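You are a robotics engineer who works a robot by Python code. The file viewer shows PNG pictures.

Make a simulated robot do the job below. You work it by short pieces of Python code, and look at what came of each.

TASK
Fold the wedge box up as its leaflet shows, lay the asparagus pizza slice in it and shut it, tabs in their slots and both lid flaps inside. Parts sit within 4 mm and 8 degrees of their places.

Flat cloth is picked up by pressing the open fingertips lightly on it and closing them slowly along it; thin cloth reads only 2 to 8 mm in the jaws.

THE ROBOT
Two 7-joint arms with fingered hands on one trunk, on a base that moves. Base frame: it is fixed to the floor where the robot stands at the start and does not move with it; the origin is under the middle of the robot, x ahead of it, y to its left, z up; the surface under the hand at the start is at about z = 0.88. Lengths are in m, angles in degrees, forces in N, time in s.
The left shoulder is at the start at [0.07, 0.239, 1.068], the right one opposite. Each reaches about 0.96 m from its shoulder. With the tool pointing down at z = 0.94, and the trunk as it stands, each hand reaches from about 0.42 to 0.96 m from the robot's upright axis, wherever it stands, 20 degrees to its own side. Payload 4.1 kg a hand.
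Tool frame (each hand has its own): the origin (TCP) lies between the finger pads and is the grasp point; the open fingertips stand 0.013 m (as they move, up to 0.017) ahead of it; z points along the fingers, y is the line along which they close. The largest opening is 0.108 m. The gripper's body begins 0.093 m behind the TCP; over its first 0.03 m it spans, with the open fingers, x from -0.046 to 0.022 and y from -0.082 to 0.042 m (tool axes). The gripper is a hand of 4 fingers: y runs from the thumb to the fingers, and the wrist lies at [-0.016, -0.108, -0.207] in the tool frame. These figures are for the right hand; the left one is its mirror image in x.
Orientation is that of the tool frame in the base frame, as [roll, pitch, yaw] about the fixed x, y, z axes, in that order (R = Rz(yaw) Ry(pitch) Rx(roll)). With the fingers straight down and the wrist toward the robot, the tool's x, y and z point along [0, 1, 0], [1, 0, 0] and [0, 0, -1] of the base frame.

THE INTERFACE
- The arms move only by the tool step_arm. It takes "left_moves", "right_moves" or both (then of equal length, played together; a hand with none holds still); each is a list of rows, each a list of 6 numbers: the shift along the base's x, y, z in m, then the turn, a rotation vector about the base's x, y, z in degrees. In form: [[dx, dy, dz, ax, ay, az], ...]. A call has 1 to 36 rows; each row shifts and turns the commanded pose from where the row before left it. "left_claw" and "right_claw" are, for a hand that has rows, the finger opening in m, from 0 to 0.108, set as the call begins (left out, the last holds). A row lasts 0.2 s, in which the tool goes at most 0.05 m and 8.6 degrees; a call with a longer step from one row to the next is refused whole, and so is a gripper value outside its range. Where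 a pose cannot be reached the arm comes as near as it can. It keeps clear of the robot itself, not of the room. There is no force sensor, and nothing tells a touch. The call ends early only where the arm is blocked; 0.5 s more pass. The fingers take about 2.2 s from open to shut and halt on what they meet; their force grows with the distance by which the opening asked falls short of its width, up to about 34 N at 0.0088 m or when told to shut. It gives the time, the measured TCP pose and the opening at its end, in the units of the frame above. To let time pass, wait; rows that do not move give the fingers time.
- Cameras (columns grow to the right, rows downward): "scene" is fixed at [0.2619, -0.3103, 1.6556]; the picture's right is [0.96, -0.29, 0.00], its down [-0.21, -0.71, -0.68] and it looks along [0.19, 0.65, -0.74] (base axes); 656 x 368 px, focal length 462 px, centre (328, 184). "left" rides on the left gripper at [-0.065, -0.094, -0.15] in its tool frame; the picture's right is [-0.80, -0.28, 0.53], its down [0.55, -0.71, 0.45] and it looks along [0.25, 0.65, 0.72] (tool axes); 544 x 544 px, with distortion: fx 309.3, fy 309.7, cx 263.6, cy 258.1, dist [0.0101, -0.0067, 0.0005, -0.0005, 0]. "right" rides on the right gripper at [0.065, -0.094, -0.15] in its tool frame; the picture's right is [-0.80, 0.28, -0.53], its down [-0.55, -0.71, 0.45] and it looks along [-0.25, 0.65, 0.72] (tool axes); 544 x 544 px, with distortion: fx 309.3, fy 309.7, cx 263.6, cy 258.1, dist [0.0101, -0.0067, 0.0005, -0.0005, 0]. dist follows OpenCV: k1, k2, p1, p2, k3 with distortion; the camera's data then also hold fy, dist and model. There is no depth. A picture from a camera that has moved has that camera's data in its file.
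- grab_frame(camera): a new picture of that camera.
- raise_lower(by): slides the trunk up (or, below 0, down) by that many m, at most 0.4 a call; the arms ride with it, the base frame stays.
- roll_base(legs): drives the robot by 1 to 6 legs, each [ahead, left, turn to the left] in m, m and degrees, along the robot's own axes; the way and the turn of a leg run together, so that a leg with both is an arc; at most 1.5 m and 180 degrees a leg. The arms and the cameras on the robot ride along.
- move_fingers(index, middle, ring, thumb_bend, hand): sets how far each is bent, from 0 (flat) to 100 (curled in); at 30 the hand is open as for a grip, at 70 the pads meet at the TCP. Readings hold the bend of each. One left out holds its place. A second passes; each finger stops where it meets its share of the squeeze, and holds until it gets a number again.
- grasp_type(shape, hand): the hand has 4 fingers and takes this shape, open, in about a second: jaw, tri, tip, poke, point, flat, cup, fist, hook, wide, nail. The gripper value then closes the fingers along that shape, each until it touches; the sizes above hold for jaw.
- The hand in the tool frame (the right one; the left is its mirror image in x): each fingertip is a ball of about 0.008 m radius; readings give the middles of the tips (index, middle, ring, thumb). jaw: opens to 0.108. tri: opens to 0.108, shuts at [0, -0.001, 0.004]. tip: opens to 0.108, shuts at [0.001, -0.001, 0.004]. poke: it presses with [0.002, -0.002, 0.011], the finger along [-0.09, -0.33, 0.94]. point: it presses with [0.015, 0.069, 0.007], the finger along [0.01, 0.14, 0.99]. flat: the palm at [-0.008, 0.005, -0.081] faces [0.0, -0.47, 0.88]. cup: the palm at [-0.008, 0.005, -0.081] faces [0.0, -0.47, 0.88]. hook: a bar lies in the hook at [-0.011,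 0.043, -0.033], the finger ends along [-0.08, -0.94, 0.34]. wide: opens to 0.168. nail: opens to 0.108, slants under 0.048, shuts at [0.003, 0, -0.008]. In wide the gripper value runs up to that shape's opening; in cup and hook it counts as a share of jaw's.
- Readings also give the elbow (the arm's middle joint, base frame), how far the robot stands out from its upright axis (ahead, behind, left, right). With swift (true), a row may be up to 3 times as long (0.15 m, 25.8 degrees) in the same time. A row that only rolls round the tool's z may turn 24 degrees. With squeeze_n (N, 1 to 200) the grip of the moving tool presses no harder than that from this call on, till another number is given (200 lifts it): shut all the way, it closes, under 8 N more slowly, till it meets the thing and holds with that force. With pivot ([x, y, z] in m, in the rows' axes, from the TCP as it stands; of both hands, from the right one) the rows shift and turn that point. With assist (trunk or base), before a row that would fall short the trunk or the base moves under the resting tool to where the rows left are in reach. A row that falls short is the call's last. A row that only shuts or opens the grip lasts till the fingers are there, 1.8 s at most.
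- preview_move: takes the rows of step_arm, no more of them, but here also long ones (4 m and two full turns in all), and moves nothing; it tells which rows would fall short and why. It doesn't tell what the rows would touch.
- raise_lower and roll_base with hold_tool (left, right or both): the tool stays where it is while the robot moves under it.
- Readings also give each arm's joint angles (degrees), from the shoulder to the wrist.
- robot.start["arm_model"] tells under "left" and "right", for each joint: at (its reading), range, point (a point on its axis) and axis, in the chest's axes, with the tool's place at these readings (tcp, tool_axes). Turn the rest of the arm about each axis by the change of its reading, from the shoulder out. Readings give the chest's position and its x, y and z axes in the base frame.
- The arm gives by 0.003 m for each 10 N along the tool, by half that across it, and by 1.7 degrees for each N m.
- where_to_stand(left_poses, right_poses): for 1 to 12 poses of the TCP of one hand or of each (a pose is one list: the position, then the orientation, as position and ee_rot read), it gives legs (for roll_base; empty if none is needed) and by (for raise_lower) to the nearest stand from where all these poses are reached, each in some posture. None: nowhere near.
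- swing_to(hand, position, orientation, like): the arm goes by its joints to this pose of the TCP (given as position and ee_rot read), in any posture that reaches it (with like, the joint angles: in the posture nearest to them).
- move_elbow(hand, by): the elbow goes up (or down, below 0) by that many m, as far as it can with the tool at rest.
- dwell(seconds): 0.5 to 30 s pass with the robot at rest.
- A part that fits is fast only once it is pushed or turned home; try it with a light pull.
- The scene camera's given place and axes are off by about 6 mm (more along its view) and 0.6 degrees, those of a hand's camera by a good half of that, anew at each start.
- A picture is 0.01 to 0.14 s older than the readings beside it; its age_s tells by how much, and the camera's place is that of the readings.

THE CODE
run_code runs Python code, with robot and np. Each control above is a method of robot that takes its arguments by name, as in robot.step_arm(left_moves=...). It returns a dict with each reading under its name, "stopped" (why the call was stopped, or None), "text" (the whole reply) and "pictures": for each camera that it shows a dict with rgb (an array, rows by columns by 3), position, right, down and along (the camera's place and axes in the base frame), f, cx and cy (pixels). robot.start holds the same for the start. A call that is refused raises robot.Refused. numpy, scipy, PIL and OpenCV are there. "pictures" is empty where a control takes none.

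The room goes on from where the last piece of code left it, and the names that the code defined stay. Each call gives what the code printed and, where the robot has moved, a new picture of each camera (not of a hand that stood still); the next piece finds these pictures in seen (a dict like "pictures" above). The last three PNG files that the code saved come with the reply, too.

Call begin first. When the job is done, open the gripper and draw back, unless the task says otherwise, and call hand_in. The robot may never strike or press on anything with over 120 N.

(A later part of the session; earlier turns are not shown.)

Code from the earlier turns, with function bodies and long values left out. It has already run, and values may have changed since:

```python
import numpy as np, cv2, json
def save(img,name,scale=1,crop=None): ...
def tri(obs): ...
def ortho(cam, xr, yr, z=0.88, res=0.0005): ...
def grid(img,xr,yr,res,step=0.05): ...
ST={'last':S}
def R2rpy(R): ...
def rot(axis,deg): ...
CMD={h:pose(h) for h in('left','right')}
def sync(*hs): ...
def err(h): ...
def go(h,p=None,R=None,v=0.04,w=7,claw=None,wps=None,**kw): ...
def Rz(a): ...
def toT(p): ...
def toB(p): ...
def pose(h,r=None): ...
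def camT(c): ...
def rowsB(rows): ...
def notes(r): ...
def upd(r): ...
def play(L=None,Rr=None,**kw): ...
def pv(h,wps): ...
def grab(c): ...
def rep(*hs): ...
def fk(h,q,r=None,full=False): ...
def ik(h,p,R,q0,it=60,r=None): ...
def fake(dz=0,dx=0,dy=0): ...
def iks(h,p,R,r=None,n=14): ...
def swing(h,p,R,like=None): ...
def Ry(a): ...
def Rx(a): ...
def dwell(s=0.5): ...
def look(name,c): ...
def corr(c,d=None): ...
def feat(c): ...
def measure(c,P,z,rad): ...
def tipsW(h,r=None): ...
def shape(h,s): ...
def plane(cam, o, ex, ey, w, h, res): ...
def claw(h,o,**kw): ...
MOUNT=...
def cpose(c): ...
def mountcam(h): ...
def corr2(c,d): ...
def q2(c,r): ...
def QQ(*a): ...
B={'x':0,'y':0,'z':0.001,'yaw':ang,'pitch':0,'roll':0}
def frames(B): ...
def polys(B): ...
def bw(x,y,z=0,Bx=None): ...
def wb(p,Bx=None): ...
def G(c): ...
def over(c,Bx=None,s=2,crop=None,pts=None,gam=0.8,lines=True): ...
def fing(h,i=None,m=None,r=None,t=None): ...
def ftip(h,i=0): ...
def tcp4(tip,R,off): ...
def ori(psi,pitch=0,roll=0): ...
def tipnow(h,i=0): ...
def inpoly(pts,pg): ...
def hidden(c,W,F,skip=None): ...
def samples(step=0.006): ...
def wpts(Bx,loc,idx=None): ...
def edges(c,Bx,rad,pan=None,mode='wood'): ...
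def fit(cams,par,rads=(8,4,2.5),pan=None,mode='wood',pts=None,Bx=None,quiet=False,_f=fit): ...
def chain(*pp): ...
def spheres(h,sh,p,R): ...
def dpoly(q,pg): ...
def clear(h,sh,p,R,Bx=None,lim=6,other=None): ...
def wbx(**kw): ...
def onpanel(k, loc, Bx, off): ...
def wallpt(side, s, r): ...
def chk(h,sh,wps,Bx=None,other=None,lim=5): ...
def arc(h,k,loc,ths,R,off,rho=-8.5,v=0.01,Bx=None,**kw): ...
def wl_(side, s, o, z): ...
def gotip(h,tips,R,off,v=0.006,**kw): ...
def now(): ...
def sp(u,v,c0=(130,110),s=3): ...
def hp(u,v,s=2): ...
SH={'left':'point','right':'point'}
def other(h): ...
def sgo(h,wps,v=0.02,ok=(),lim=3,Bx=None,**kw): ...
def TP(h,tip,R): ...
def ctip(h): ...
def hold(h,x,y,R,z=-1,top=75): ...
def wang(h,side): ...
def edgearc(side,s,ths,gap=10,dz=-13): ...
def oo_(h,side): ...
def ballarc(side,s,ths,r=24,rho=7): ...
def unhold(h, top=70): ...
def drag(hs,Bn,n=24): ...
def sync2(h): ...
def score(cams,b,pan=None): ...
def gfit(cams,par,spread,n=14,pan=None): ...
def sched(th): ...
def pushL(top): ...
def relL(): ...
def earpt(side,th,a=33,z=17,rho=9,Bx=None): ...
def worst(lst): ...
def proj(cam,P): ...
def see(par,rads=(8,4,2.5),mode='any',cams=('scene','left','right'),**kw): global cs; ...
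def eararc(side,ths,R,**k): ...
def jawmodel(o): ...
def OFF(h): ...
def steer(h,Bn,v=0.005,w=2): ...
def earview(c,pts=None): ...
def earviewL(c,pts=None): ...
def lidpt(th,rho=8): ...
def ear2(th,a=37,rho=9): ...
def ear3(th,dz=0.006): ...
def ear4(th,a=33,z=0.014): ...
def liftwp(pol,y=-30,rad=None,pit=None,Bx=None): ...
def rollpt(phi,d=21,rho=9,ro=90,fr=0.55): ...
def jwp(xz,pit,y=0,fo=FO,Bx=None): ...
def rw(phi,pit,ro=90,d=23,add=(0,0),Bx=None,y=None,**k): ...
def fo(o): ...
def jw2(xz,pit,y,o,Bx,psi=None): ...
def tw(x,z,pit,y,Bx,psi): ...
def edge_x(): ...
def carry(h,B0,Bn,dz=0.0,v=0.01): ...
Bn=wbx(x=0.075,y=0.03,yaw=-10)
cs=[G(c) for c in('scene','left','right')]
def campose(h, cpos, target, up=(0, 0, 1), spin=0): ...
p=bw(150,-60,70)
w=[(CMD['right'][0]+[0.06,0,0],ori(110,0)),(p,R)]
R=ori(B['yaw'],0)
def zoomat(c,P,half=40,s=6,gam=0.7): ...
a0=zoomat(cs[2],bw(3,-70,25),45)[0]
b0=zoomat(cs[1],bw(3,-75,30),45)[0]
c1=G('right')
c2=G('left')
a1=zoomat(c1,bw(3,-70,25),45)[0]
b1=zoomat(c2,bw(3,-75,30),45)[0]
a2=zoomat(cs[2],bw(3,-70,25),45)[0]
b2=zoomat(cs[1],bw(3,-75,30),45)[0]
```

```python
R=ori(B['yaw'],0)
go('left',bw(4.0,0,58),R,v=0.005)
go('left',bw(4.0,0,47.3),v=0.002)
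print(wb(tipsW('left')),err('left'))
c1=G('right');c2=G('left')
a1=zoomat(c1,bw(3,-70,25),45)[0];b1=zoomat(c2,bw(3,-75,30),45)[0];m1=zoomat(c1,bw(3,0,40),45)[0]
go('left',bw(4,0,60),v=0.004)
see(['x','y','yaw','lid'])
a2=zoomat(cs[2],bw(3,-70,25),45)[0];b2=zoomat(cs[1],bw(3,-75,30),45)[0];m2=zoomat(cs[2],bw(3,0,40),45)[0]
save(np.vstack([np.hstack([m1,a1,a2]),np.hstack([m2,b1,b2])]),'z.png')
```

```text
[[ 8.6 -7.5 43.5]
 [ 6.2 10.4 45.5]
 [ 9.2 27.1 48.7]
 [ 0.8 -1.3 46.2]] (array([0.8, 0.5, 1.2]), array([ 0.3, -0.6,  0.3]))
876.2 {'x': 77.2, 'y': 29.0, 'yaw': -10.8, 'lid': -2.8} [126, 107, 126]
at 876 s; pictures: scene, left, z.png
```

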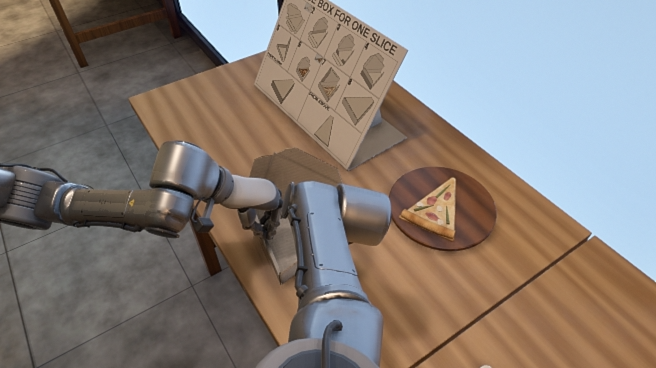

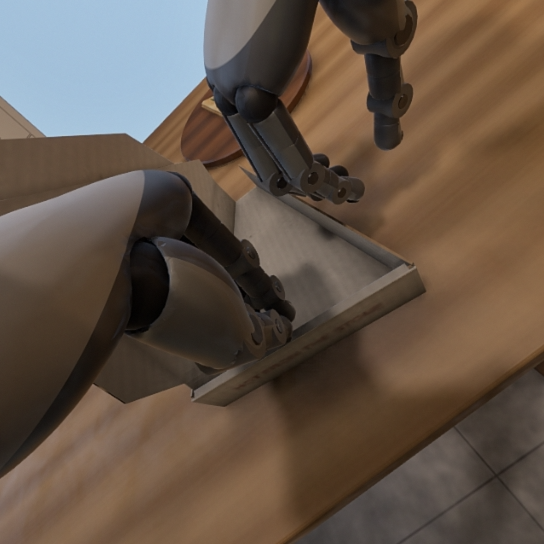

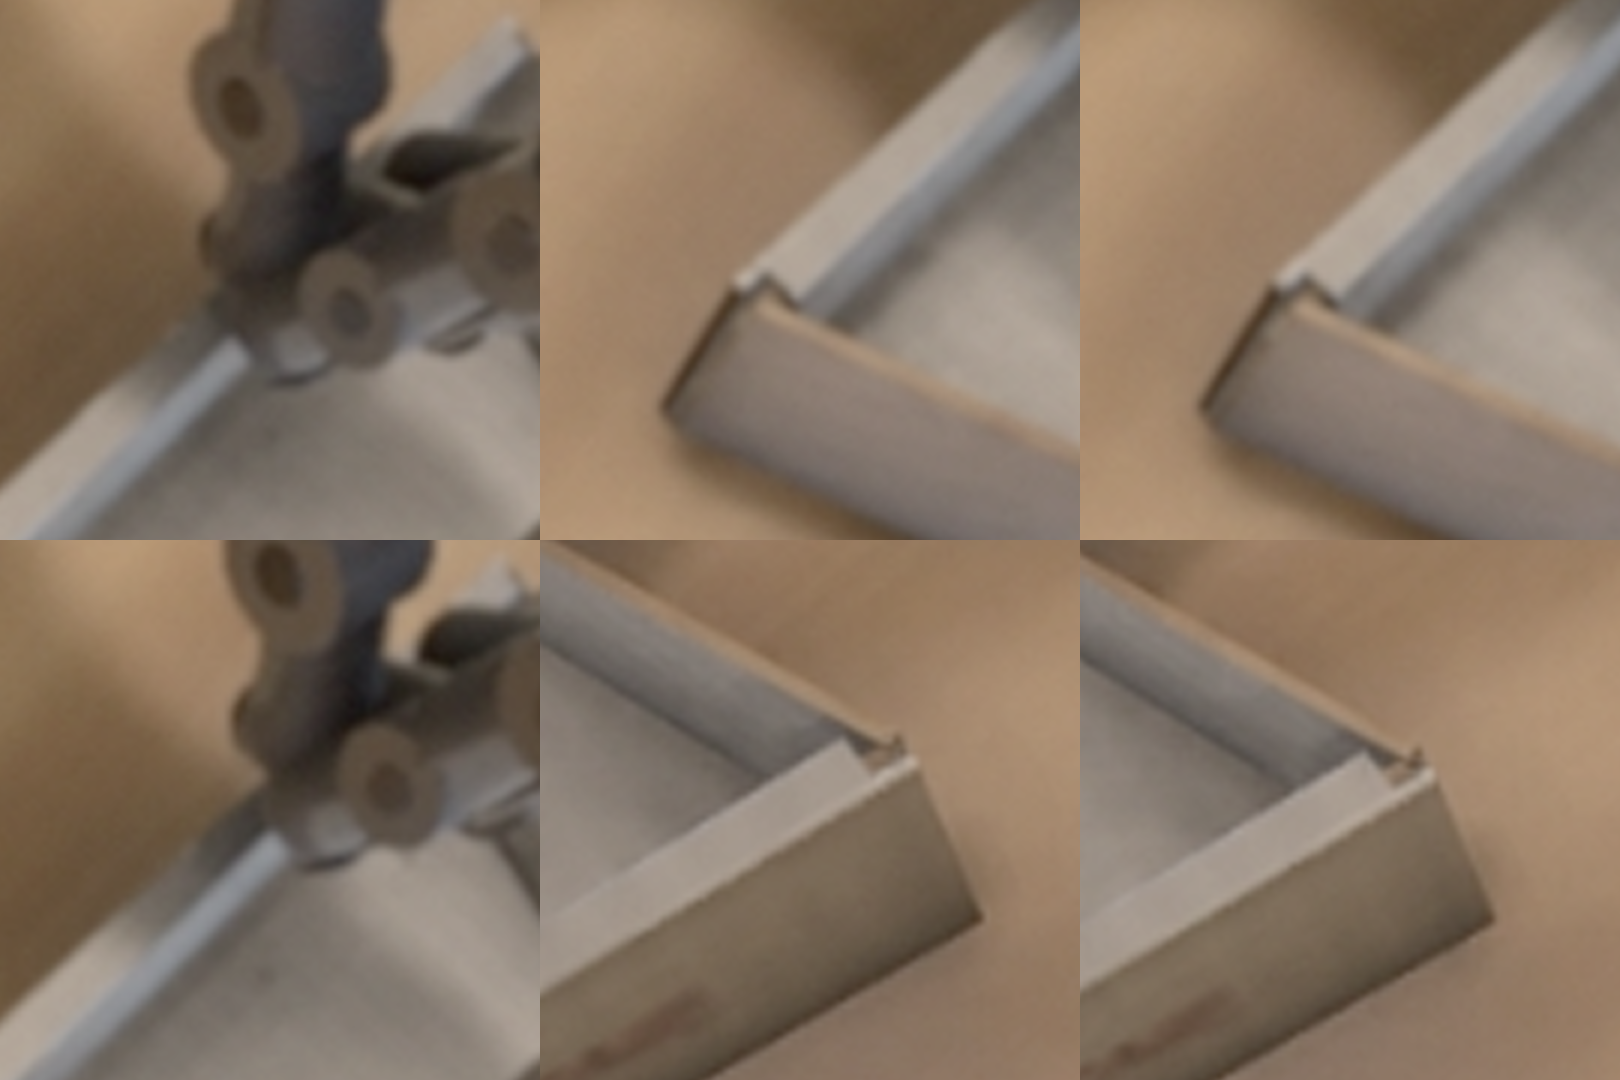

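```python
sgo('left',[(bw(-20,0,85),None),(bw(-80,60,120),None),(np.array([0.0,0.28,0.16]),ori(-20,0))],v=0.03)
sgo('right',[(CMD['right'][0]+[0,-0.04,0.06],None),(np.array([0.15,-0.17,0.15]),ori(45,0)),(np.array([0.17,-0.15,0.15]),ori(10,0))],v=0.03)
rep()
r=upd(robot.roll_base(legs=[[0.12,0,0]]));sync()
rep();print(r['robot x, y, heading'],r['stands out'])
see(['x','y','yaw','lid'])
```

```text
left [  0.7 278.9 157.8] [179.6   0.1  70.1] open 0.0 err [ 0.7 -1.1 -2.2] [-0.2 -0.3  0.1] q [7.4, 41.6, -11.9, 134.5, 36.8, -85.5, 20.7]
right [ 170.1 -152.2  150. ] [-180.     0.   100.2] open 0.0214 err [ 0.1 -2.2  0. ] [0.  0.  0.2] q [63.3, 49.9, -79.2, 107.1, 36.0, -61.9, 75.0]
left [119.4 278.9 157.9] [179.6   0.2  70. ] open 0.0 err [0. 0. 0.] [0. 0. 0.] q [7.4, 41.6, -11.9, 134.6, 36.8, -85.6, 20.8]
right [ 290.3 -149.9  150.3] [180.    0.1 100.2] open 0.0214 err [0. 0. 0.] [0. 0. 0.] q [63.3, 49.9, -79.2, 107.2, 36.0, -61.8, 75.0]
[-0.1348, 0.0425, 16.9] [0.749, 0.289, 0.569, 0.522]
885.7 {'x': 79.8, 'y': 31.2, 'yaw': -10.0, 'lid': -0.7} [201, 150, 21]
at 886 s; pictures: scene, right, left
```

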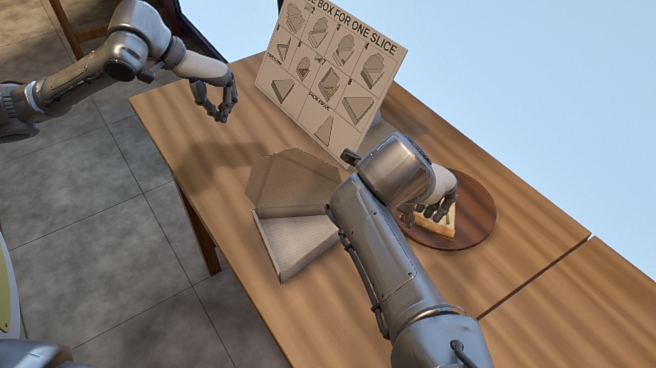

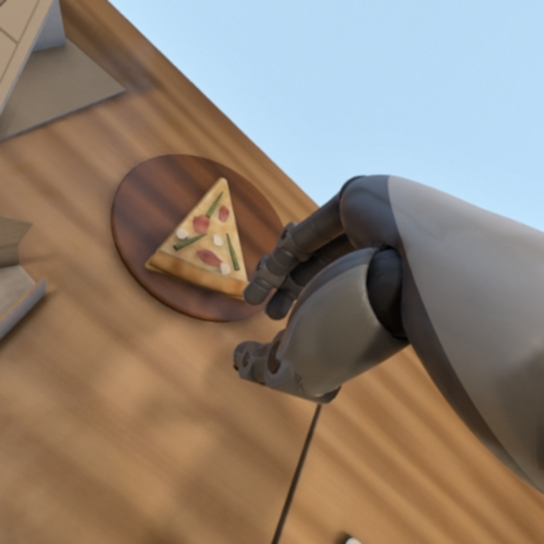

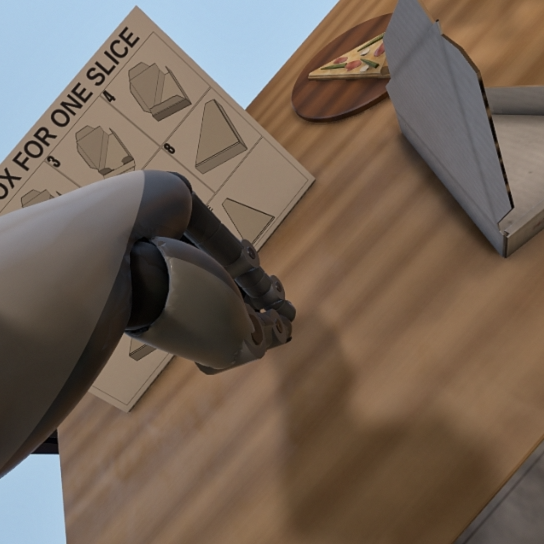

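```python
sgo('right',[(np.array([0.41,-0.15,0.085]),ori(10,10))],v=0.03)
v1=G('right')
sgo('right',[(np.array([0.36,-0.17,0.055]),ori(40,-15))],v=0.03)
v2=G('right');v0=G('scene')
save(v1['rgb'],'a.png',2);save(v2['rgb'],'b.png',2)
sgo('left',[(np.array([0.22,0.33,0.13]),ori(25,-10))],v=0.03)
lf=G('left');save(lf['rgb'],'c.png',2)
```

```text
at 892 s; pictures: scene, right, left, a.png, b.png, c.png
```

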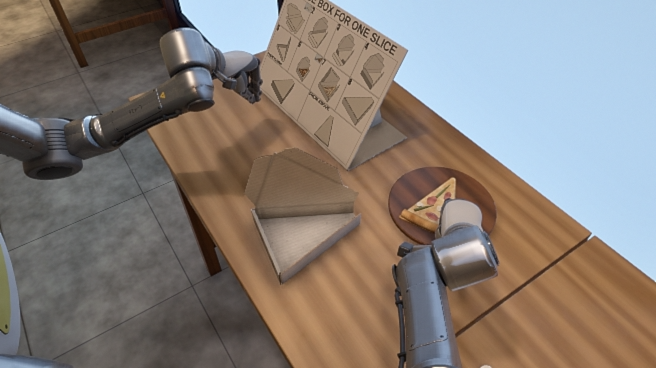

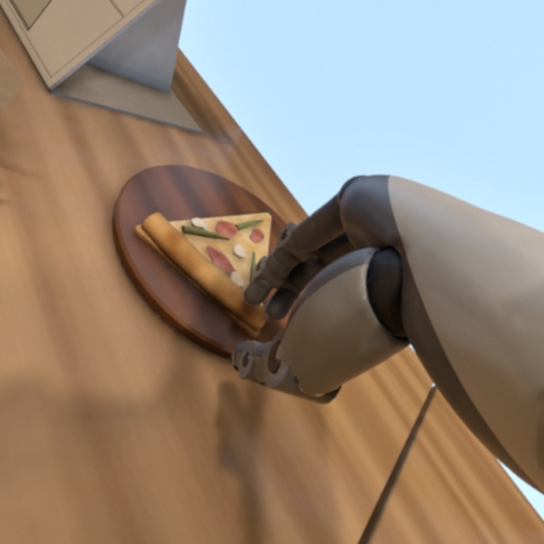

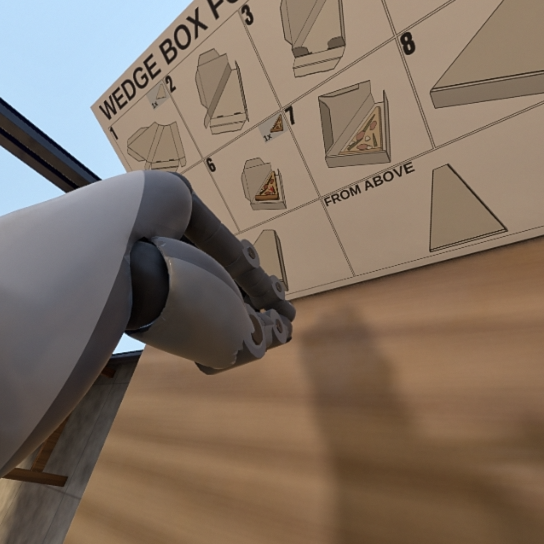

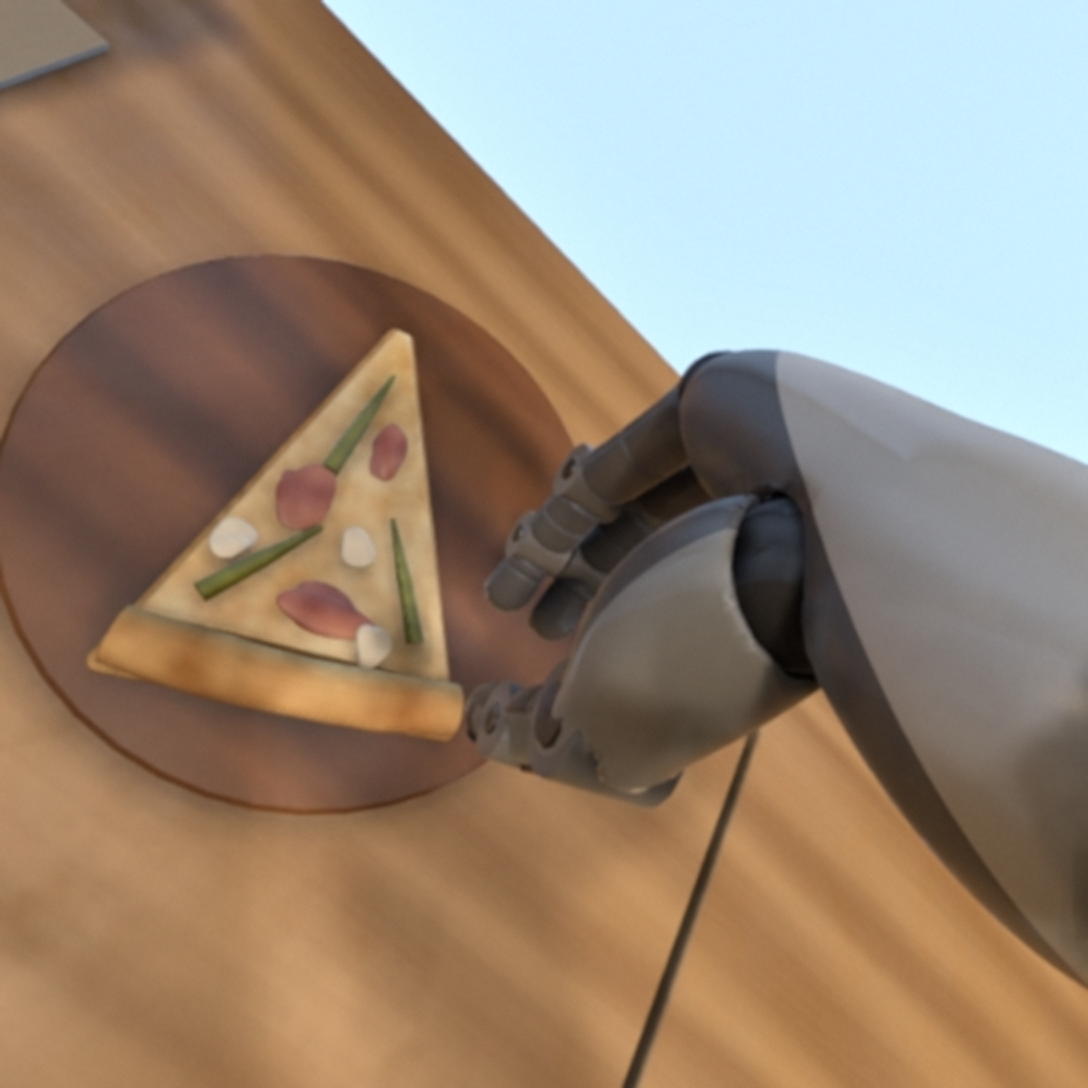

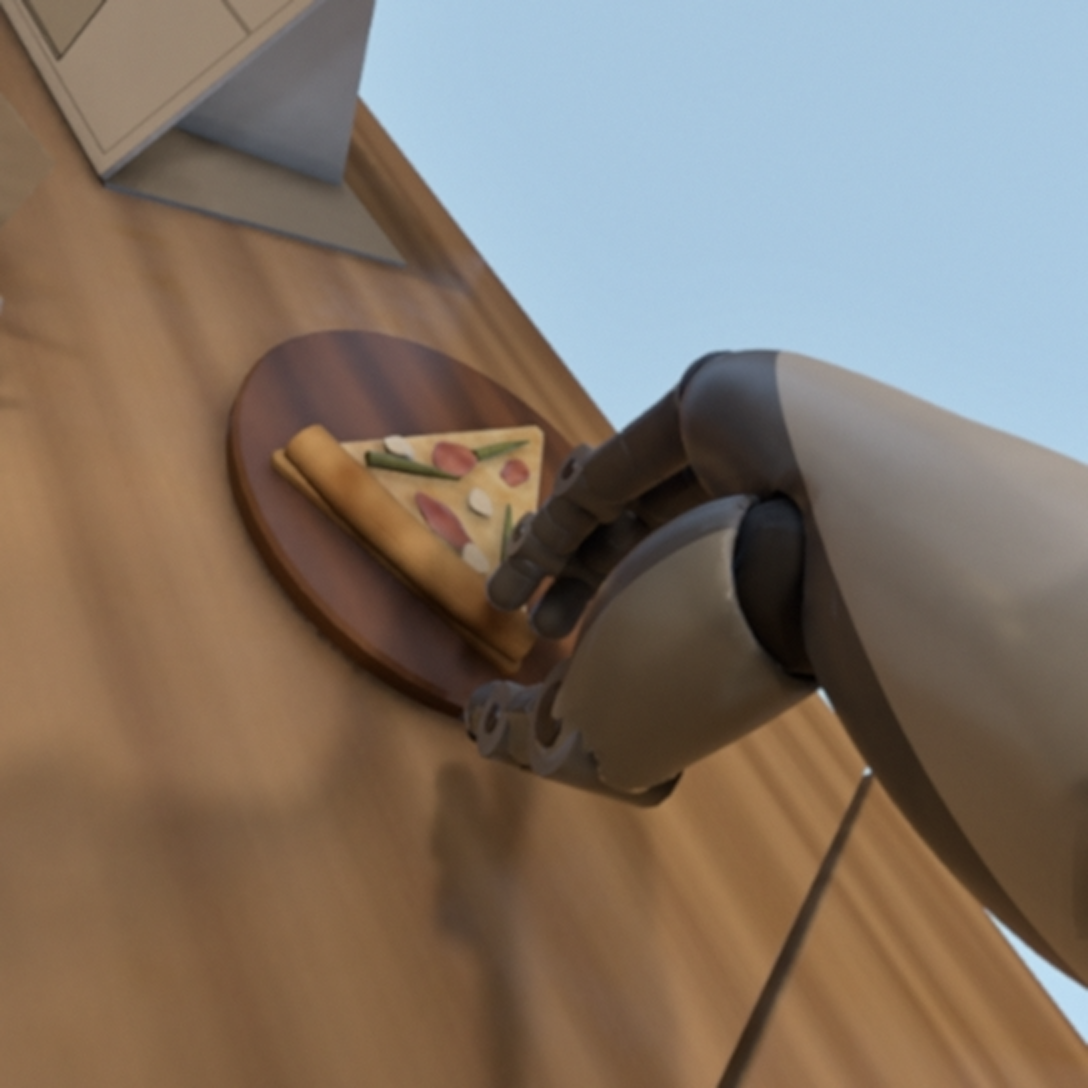

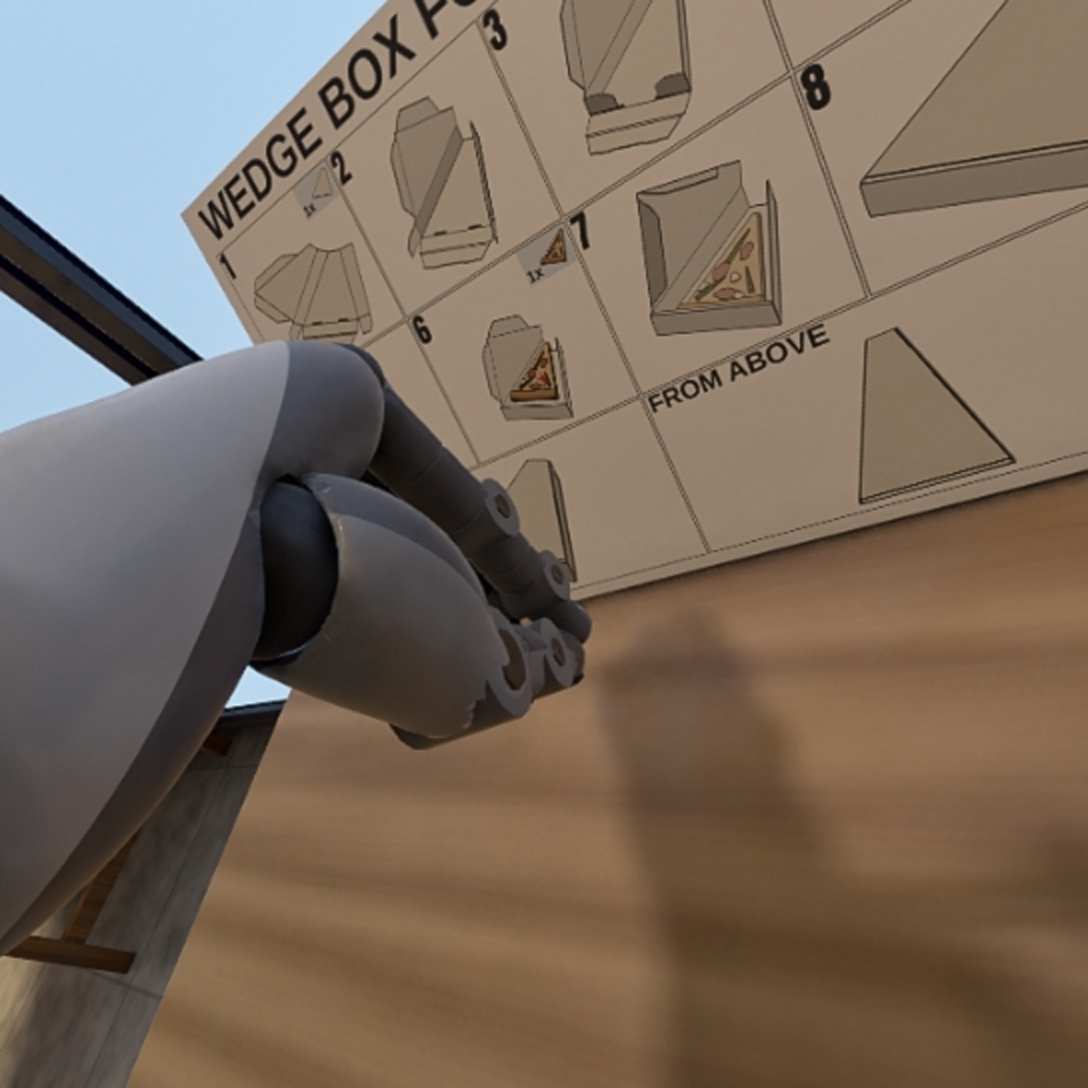

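```python
obs={'tip':((402,333),(539,429)),'cornerL':((89,661),(275,455)),'aspbase':((200,592),(370,458)),'asptip':((321,527),(461,478)),'mozz':((358,546),(480,502)),'ham':((389,451),(514,472)),'asp2':((394,377),(528,442))}
SP={}
for k,(a,b) in obs.items():
    P,e=tri([(v1,np.array(a)/2-.25),(v2,np.array(b)/2-.25)]);SP[k]=P;print(k,np.round(P*1000,1),e)
im=ortho(v1,(0.33,0.58),(-0.2,0.06),z=0.020,res=0.00025)
save(grid(im,(0.33,0.58),(-0.2,0.06),0.00025,0.02),'o.png')
sgo('left',[(np.array([0.29,0.30,0.125]),ori(25,-20))],v=0.02)
lf=G('left');save(lf['rgb'],'c.png',2)
```

```text
tip [513.7 -46.5  19.4] [array([-0.1, -0. ]), array([0.1, 0. ])]
cornerL [344.5 -61.4  15.8] [array([ 0.2, -0. ]), array([-0.1, -0.1])]
aspbase [377.9 -69.8  23.2] [array([0.5, 0. ]), array([-0.3, -0.2])]
asptip [420.9 -82.   22.9] [array([0.4, 0. ]), array([-0.2, -0.1])]
mozz [424.5 -95.8  22.3] [array([-0.6, -0. ]), array([0.4, 0.2])]
ham [464.1 -78.7  20.6] [array([-0.8, -0.1]), array([0.6, 0.3])]
asp2 [492.3 -58.4  20.9] [array([-0.6, -0.1]), array([0.4, 0.2])]
at 894 s; pictures: scene, left, o.png, c.png
```

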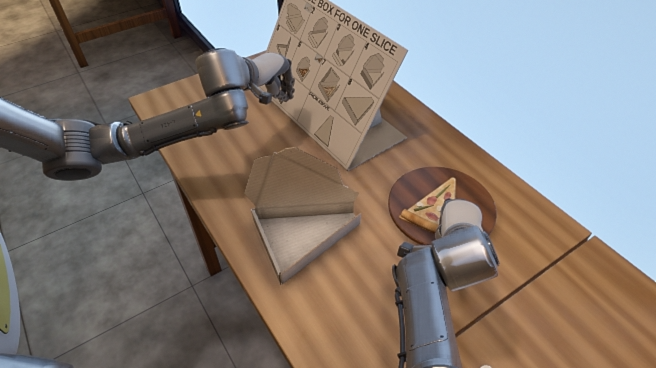

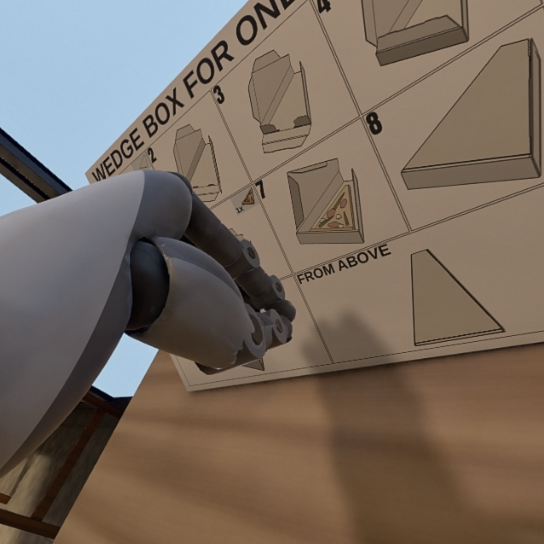

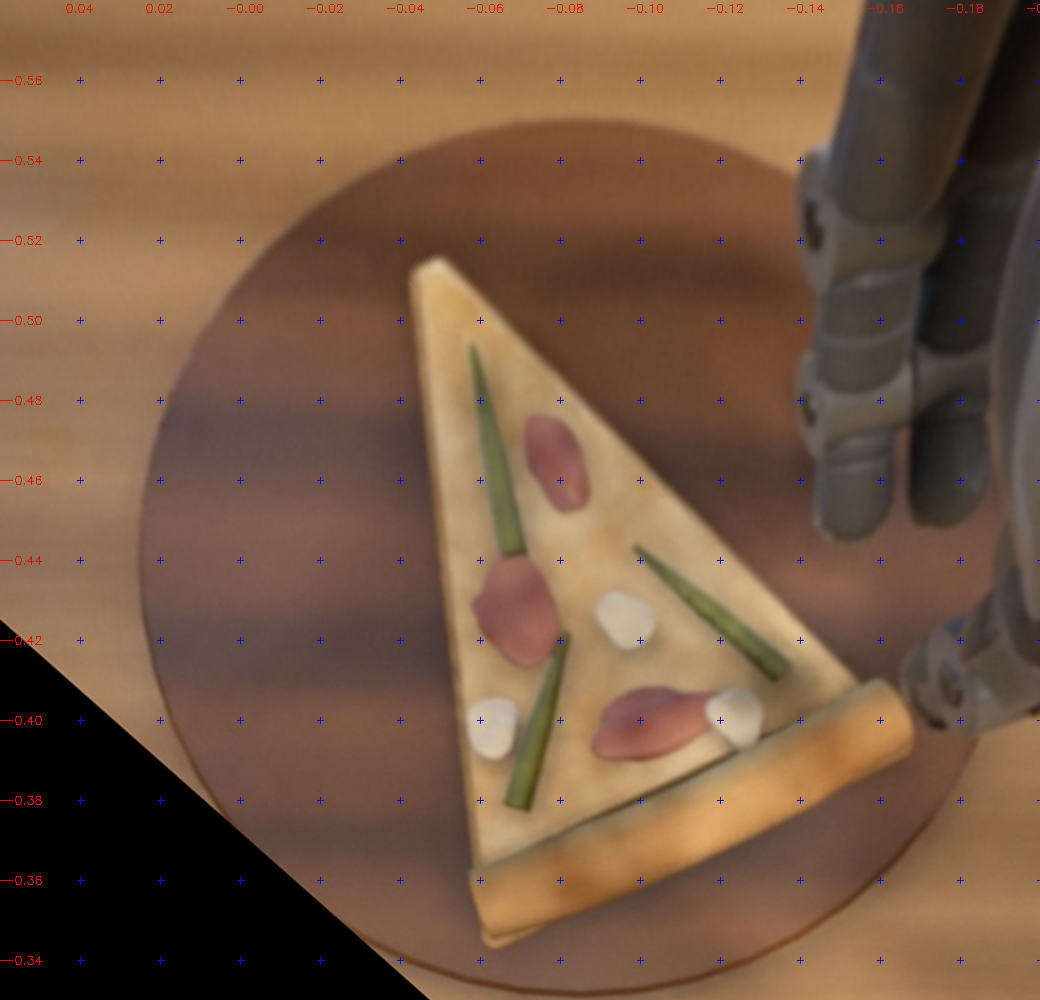

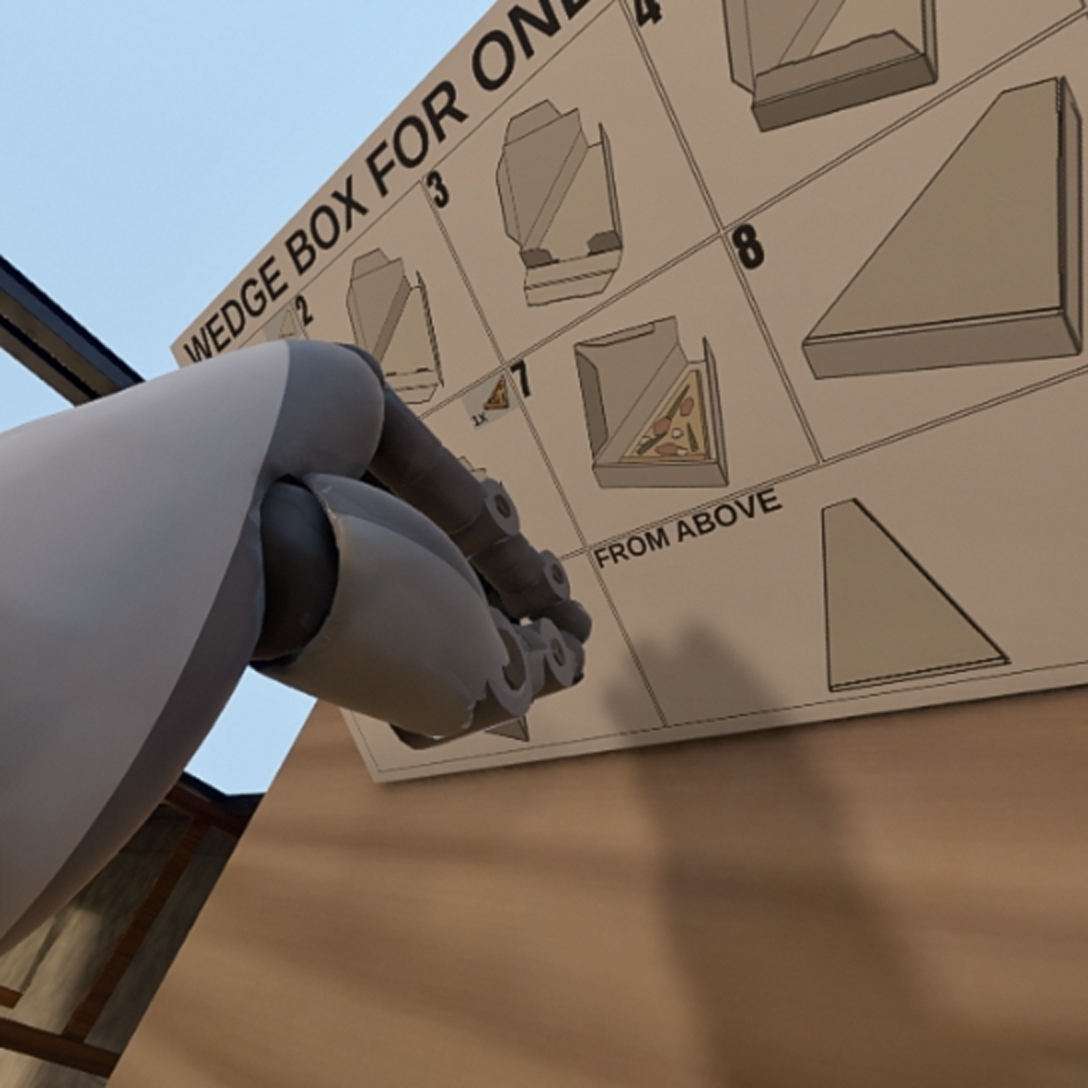

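```python
sgo('left',[(np.array([0.32,0.315,0.15]),ori(22,-22))],v=0.02)
lf=G('left');save(lf['rgb'],'c.png',1)
```

```text
at 895 s; pictures: scene, left, c.png
```

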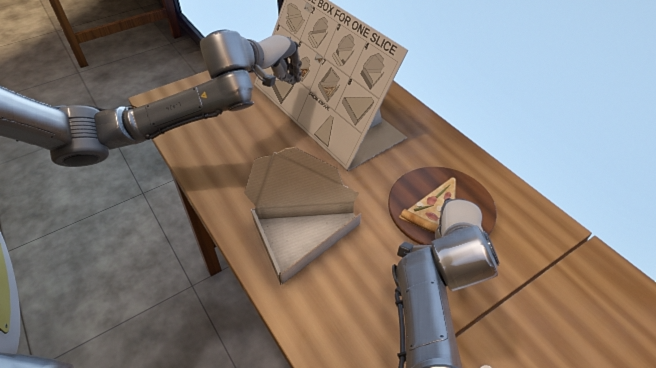

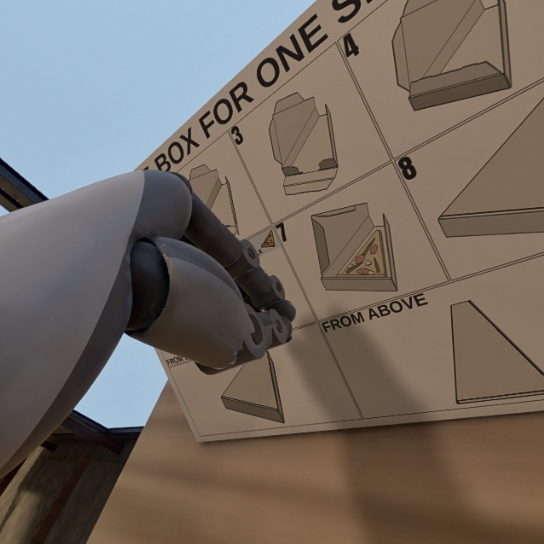

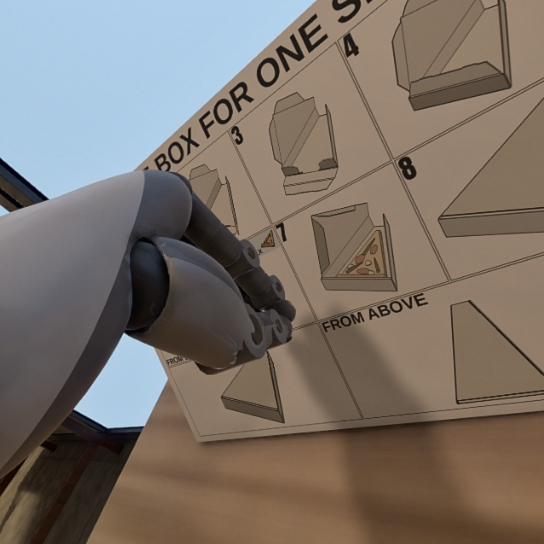

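```python
save(lf['rgb'],'c.png',10,crop=(305,195,405,295))
sgo('left',[(np.array([0.2,0.30,0.15]),ori(10,-5)),(np.array([0.14,0.27,0.16]),ori(-20,0))],v=0.03)
```

```text
at 897 s; pictures: scene, left, c.png
```

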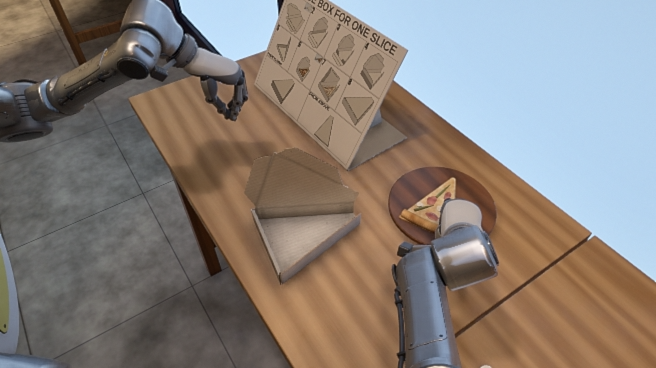

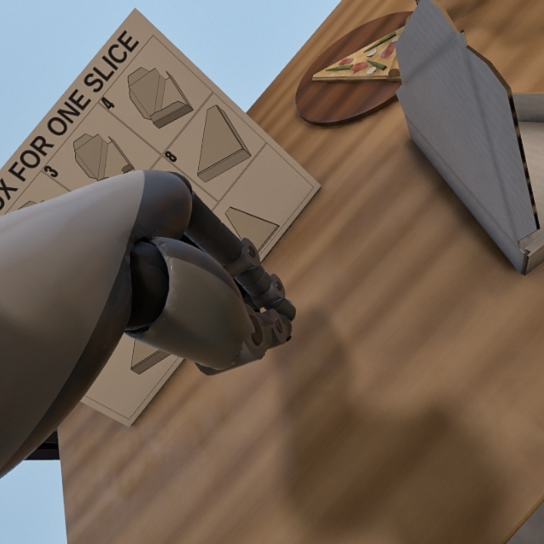

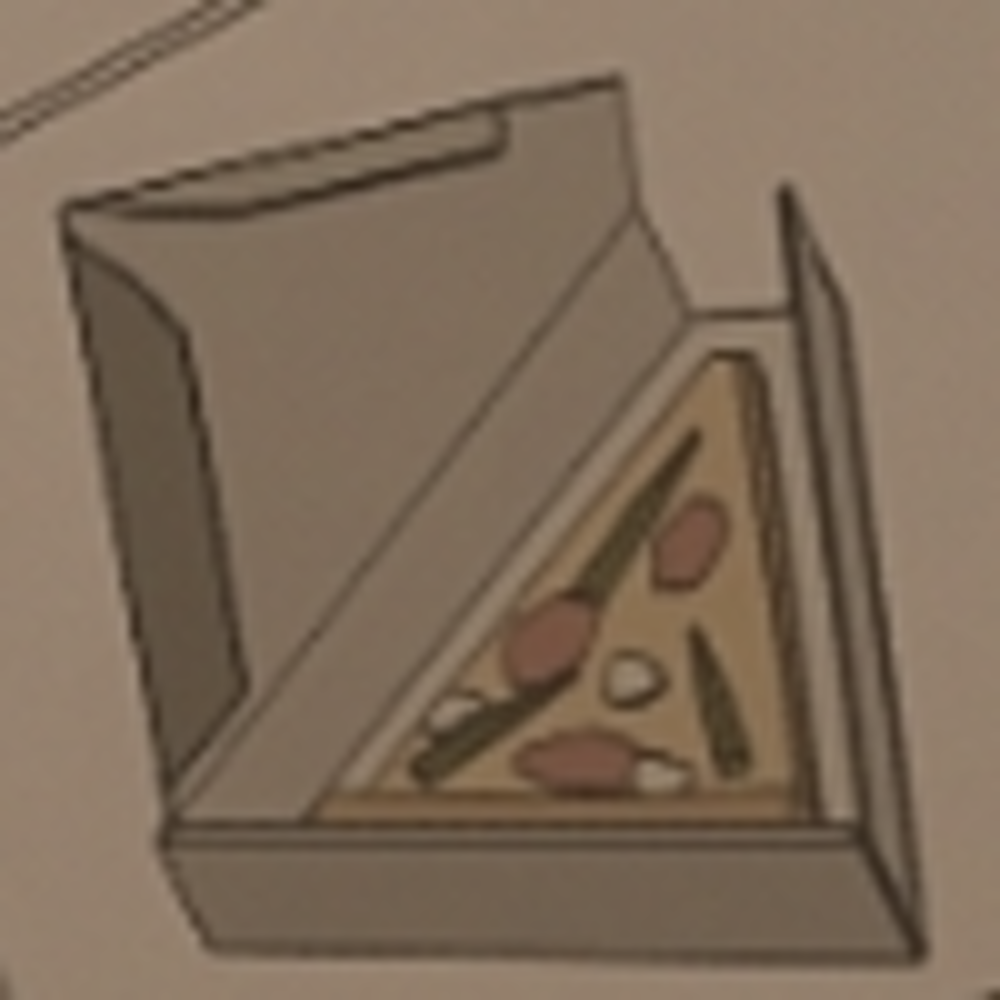

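```python
Bq=wbx(x=0,y=0,yaw=0,z=0.001,wl=90,wr=90,ro=90,rs=90,ri=90,lid=0,fs=90,fr=90);Pq=polys(Bq)
cor=[(Pq['ro'][0],(210,945)),(Pq['ro'][3],(922,958)),(Pq['ro'][1],(166,843)),(Pq['ro'][2],(862,843)),(Pq['base'][3],(690,318)),(Pq['base'][2],(846,310)),(Pq['wr'][2],(786,187)),(Pq['wl'][2],(638,212)),(Pq['lid'][2],(620,77)),(Pq['lid'][3],(62,208)),(Pq['fr'][3],(247,688)),(Pq['fr'][2],(184,333)),(Pq['fs'][2],(503,152)),(Pq['fs'][3],(240,213))]
A=[]
for P,(u,v) in cor:
    X=np.r_[P*10,1];u/=1000;v/=1000
    A.append(np.r_[X,0*X,-u*X]);A.append(np.r_[0*X,X,-v*X])
Mq=np.linalg.svd(np.array(A))[2][-1].reshape(3,4)
def pq(P): x=Mq@np.r_[np.array(P)*10,1];return x[:2]/x[2]*1000
print([np.round(pq(P)-uv).tolist() for P,uv in cor])
from scipy.optimize import least_squares
ax=np.radians(24.6);S0=np.array([0.3685,-0.113]);Rs=Rz(24.6)[:2,:2]
for k,uv,z in [('tip',(733,354),9.3),('mozz',(633,678),12.3),('ham',(690,541),10.6),('asp2',(699,430),10.9),('aspbase',(420,774),13.2)]:
    s=least_squares(lambda xy:pq([xy[0],xy[1],z/1000])-uv,[0.1,0]).x*1000
    loc=(SP[k][:2]-S0)@Rs*1000
    print(k,np.round(s,1),np.round(loc,1),'-> origin',np.round(s-loc,1))
```

```text
[[3.0, 1.0], [-2.0, 1.0], [-3.0, -3.0], [3.0, -2.0], [1.0, 3.0], [-2.0, -1.0], [4.0, 4.0], [-1.0, -7.0], [-2.0, 3.0], [3.0, -2.0], [0.0, 4.0], [1.0, 1.0], [-0.0, -3.0], [-4.0, 1.0]]
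tip [185.    1.3] [159.7   0. ] -> origin [25.3  1.3]
mozz [80.1 -3.9] [58.  -7.7] -> origin [22.1  3.8]
ham [125.6  -4.8] [101.2  -8.6] -> origin [24.4  3.8]
asp2 [160.3   2. ] [135.3  -1.8] -> origin [24.9  3.8]
aspbase [47.7 38.5] [26.5 35.4] -> origin [21.3  3.1]
at 897 s; pictures: none, as the robot has not moved
```

```python
w=[(np.array([0.40,-0.17,0.075]),ori(70,-25)),(np.array([0.425,-0.17,0.062]),ori(85,-38))]
print(pv('right',w))
for p,R in w:
    S=spheres('right','jaw20',p,R);print({k:round(float((c[:,2]-r).min()*1000)) for k,(c,r) in S.items()},np.round(S['palm'][0][-1]*1000),np.round((p+R@MOUNT['right'][0])*1000))
```

```text
right hand would fall short: row 3 (row 3: joint 3 at its end (1 is at the shoulder); short by 0.027 m and 18.0 degrees; no clear posture reaches the last pose from here; it does with the base 0.1 m ahead and 0.0 to the left and the trunk moved by -0.15; with assist the robot looks for a place from which the rows are in reach)
{'idx': 70, 'th': 57, 'palm': 152, 'cam': 151} [ 352. -350.  217.] [ 288. -287.  171.]
{'idx': 61, 'th': 41, 'palm': 101, 'cam': 102} [ 422. -383.  159.] [ 346. -330.  122.]
at 897 s; pictures: scene
```

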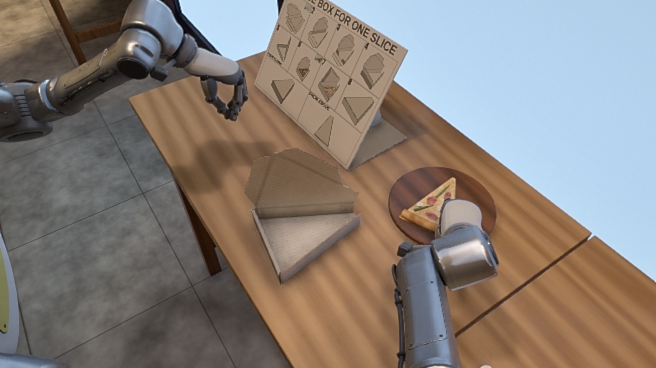

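```python
def rect(c,z,s=(-15,60),t=(-70,70),res=0.15):
    o=np.r_[S0+Rs@np.array([s[1],t[1]])/1000,z/1000]
    return plane(c,o,np.r_[-Rs[:,1],0],np.r_[-Rs[:,0],0],(t[1]-t[0])/1000,(s[1]-s[0])/1000,res/1000)
ims=[]
for c in (v1,v2):
    im=rect(c,20).copy()
    for s in range(-10,60,10):
        r=int((60-s)/0.15);cv2.line(im,(0,r),(25,r),(0,0,255),1);cv2.line(im,(455,r),(480,r),(0,0,255),1);cv2.putText(im,str(s),(28,r+4),0,0.5,(0,0,255),1)
    ims.append(im);print(np.round(np.r_[(c['position'][:2]-S0)@Rs,c['position'][2]]*1000))
save(np.vstack(ims),'o.png')
```

```text
[-22.  27. 246.]
[-169.  -19.  175.]
at 897 s; pictures: o.png
```

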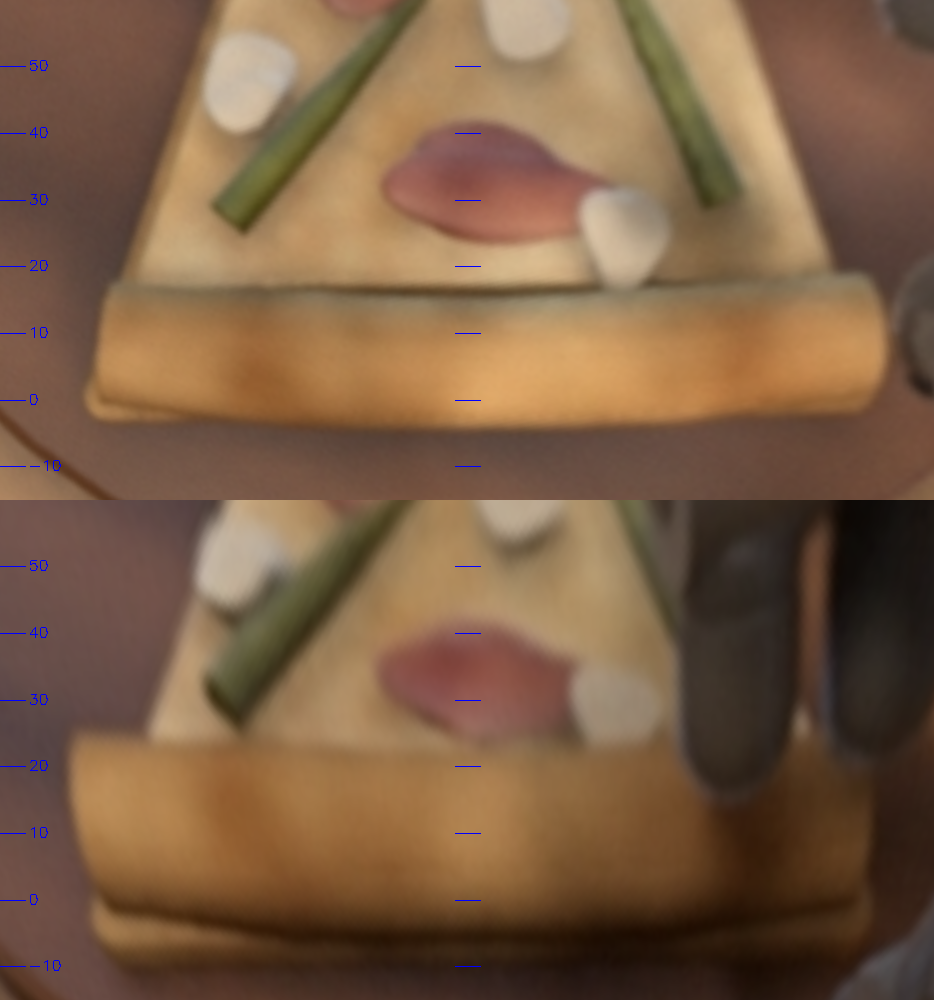

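```python
def sw(s,t,z): return np.r_[S0+Rs@np.array([s,t])/1000,z/1000]
RG=ori(24.6,-9)
go('right',sw(0,-10,80),ori(28,-9),v=0.02)
shape('right','tri');claw('right',0.040);SH['right']='jaw40'
print(np.round(np.array(ST['last']['right_fingertips'])*1000,1),ST['last']['right_bend'])
go('right',sw(6,0,55),RG,v=0.015)
sync2('right')
def ws(p): p=np.atleast_2d(p);return np.round(np.c_[(p[:,:2]-S0)@Rs,p[:,2]]*1000,1)
print(ws(tipsW('right')),err('right'))
v3=G('right');im=rect(v3,20).copy()
for s in range(-10,60,10):
    r=int((60-s)/0.15);cv2.line(im,(0,r),(25,r),(0,0,255),1);cv2.line(im,(455,r),(480,r),(0,0,255),1);cv2.putText(im,str(s),(28,r+4),0,0.5,(0,0,255),1)
save(im,'o.png');print(ws(v3['position']))
```

```text
[[  9.2  28.    4.1]
 [ -8.9  27.2   3.6]
 [-26.9  -6.9 -59.7]
 [ -1.7 -30.    3.3]] [55.0, 55.0, 95.0, 55.0]
sync right [ 1.6  0.1 -1.3]
[[ 35.5   9.   53.9]
 [ 34.7  -9.1  54.3]
 [ -8.9 -27.3 111.4]
 [-21.9  -2.   45.6]] (array([-0.4,  0.2, -0.1]), array([ 0.,  0., -0.]))
[[-104.6   63.3  188.6]]
at 903 s; pictures: scene, right, o.png
```

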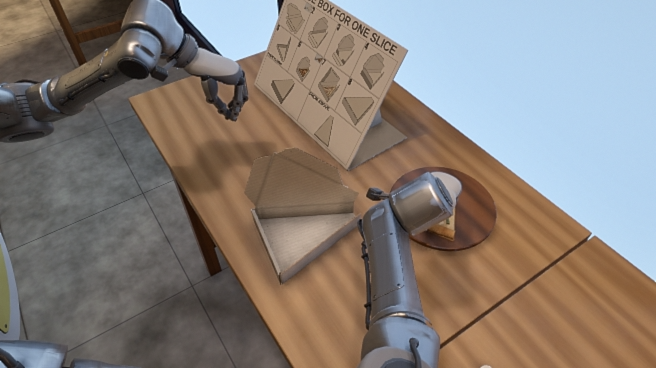

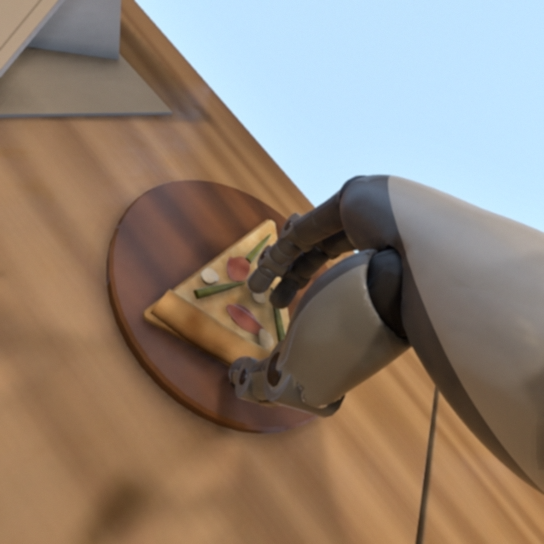

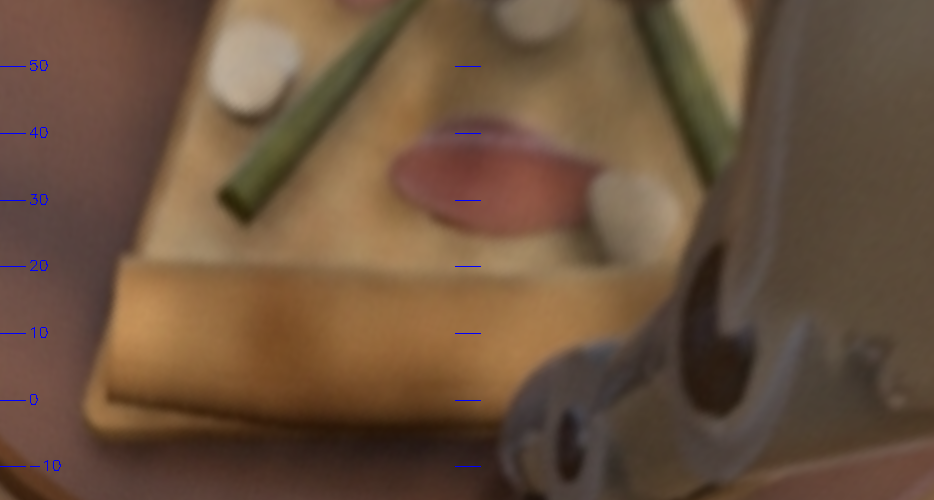

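```python
claw('right',0.030);SH['right']='jaw30'
go('right',sw(5,0,36),RG,v=0.006)
go('right',sw(5,0,29.8),RG,v=0.002)
print(ws(tipsW('right')),err('right'))
claw('right',0.0,squeeze_n=12);dwell(0.6)
print(ws(tipsW('right')),err('right'),ST['last']['right_opening'],ST['last']['right_bend'])
c=G('right');save(c['rgb'],'a.png',4,crop=(100,200,360,420))
```

```text
[[ 27.8   7.2  31.8]
 [ 27.3 -10.4  31.3]
 [-11.4 -27.6  89.6]
 [-19.   -1.4  24.3]] (array([ 0.2, -0.9,  1.8]), array([-0.1,  0. , -0.2]))
[[ 21.5   8.1  30.3]
 [ 21.9 -10.7  29.8]
 [-12.8 -27.6  96.3]
 [-11.7  -1.   25.6]] (array([ 0.3, -1.1,  1.6]), array([ 0.1,  0. , -0.3])) 0.0178 [64.0, 64.0, 100.0, 63.0]
at 909 s; pictures: scene, right, a.png
```

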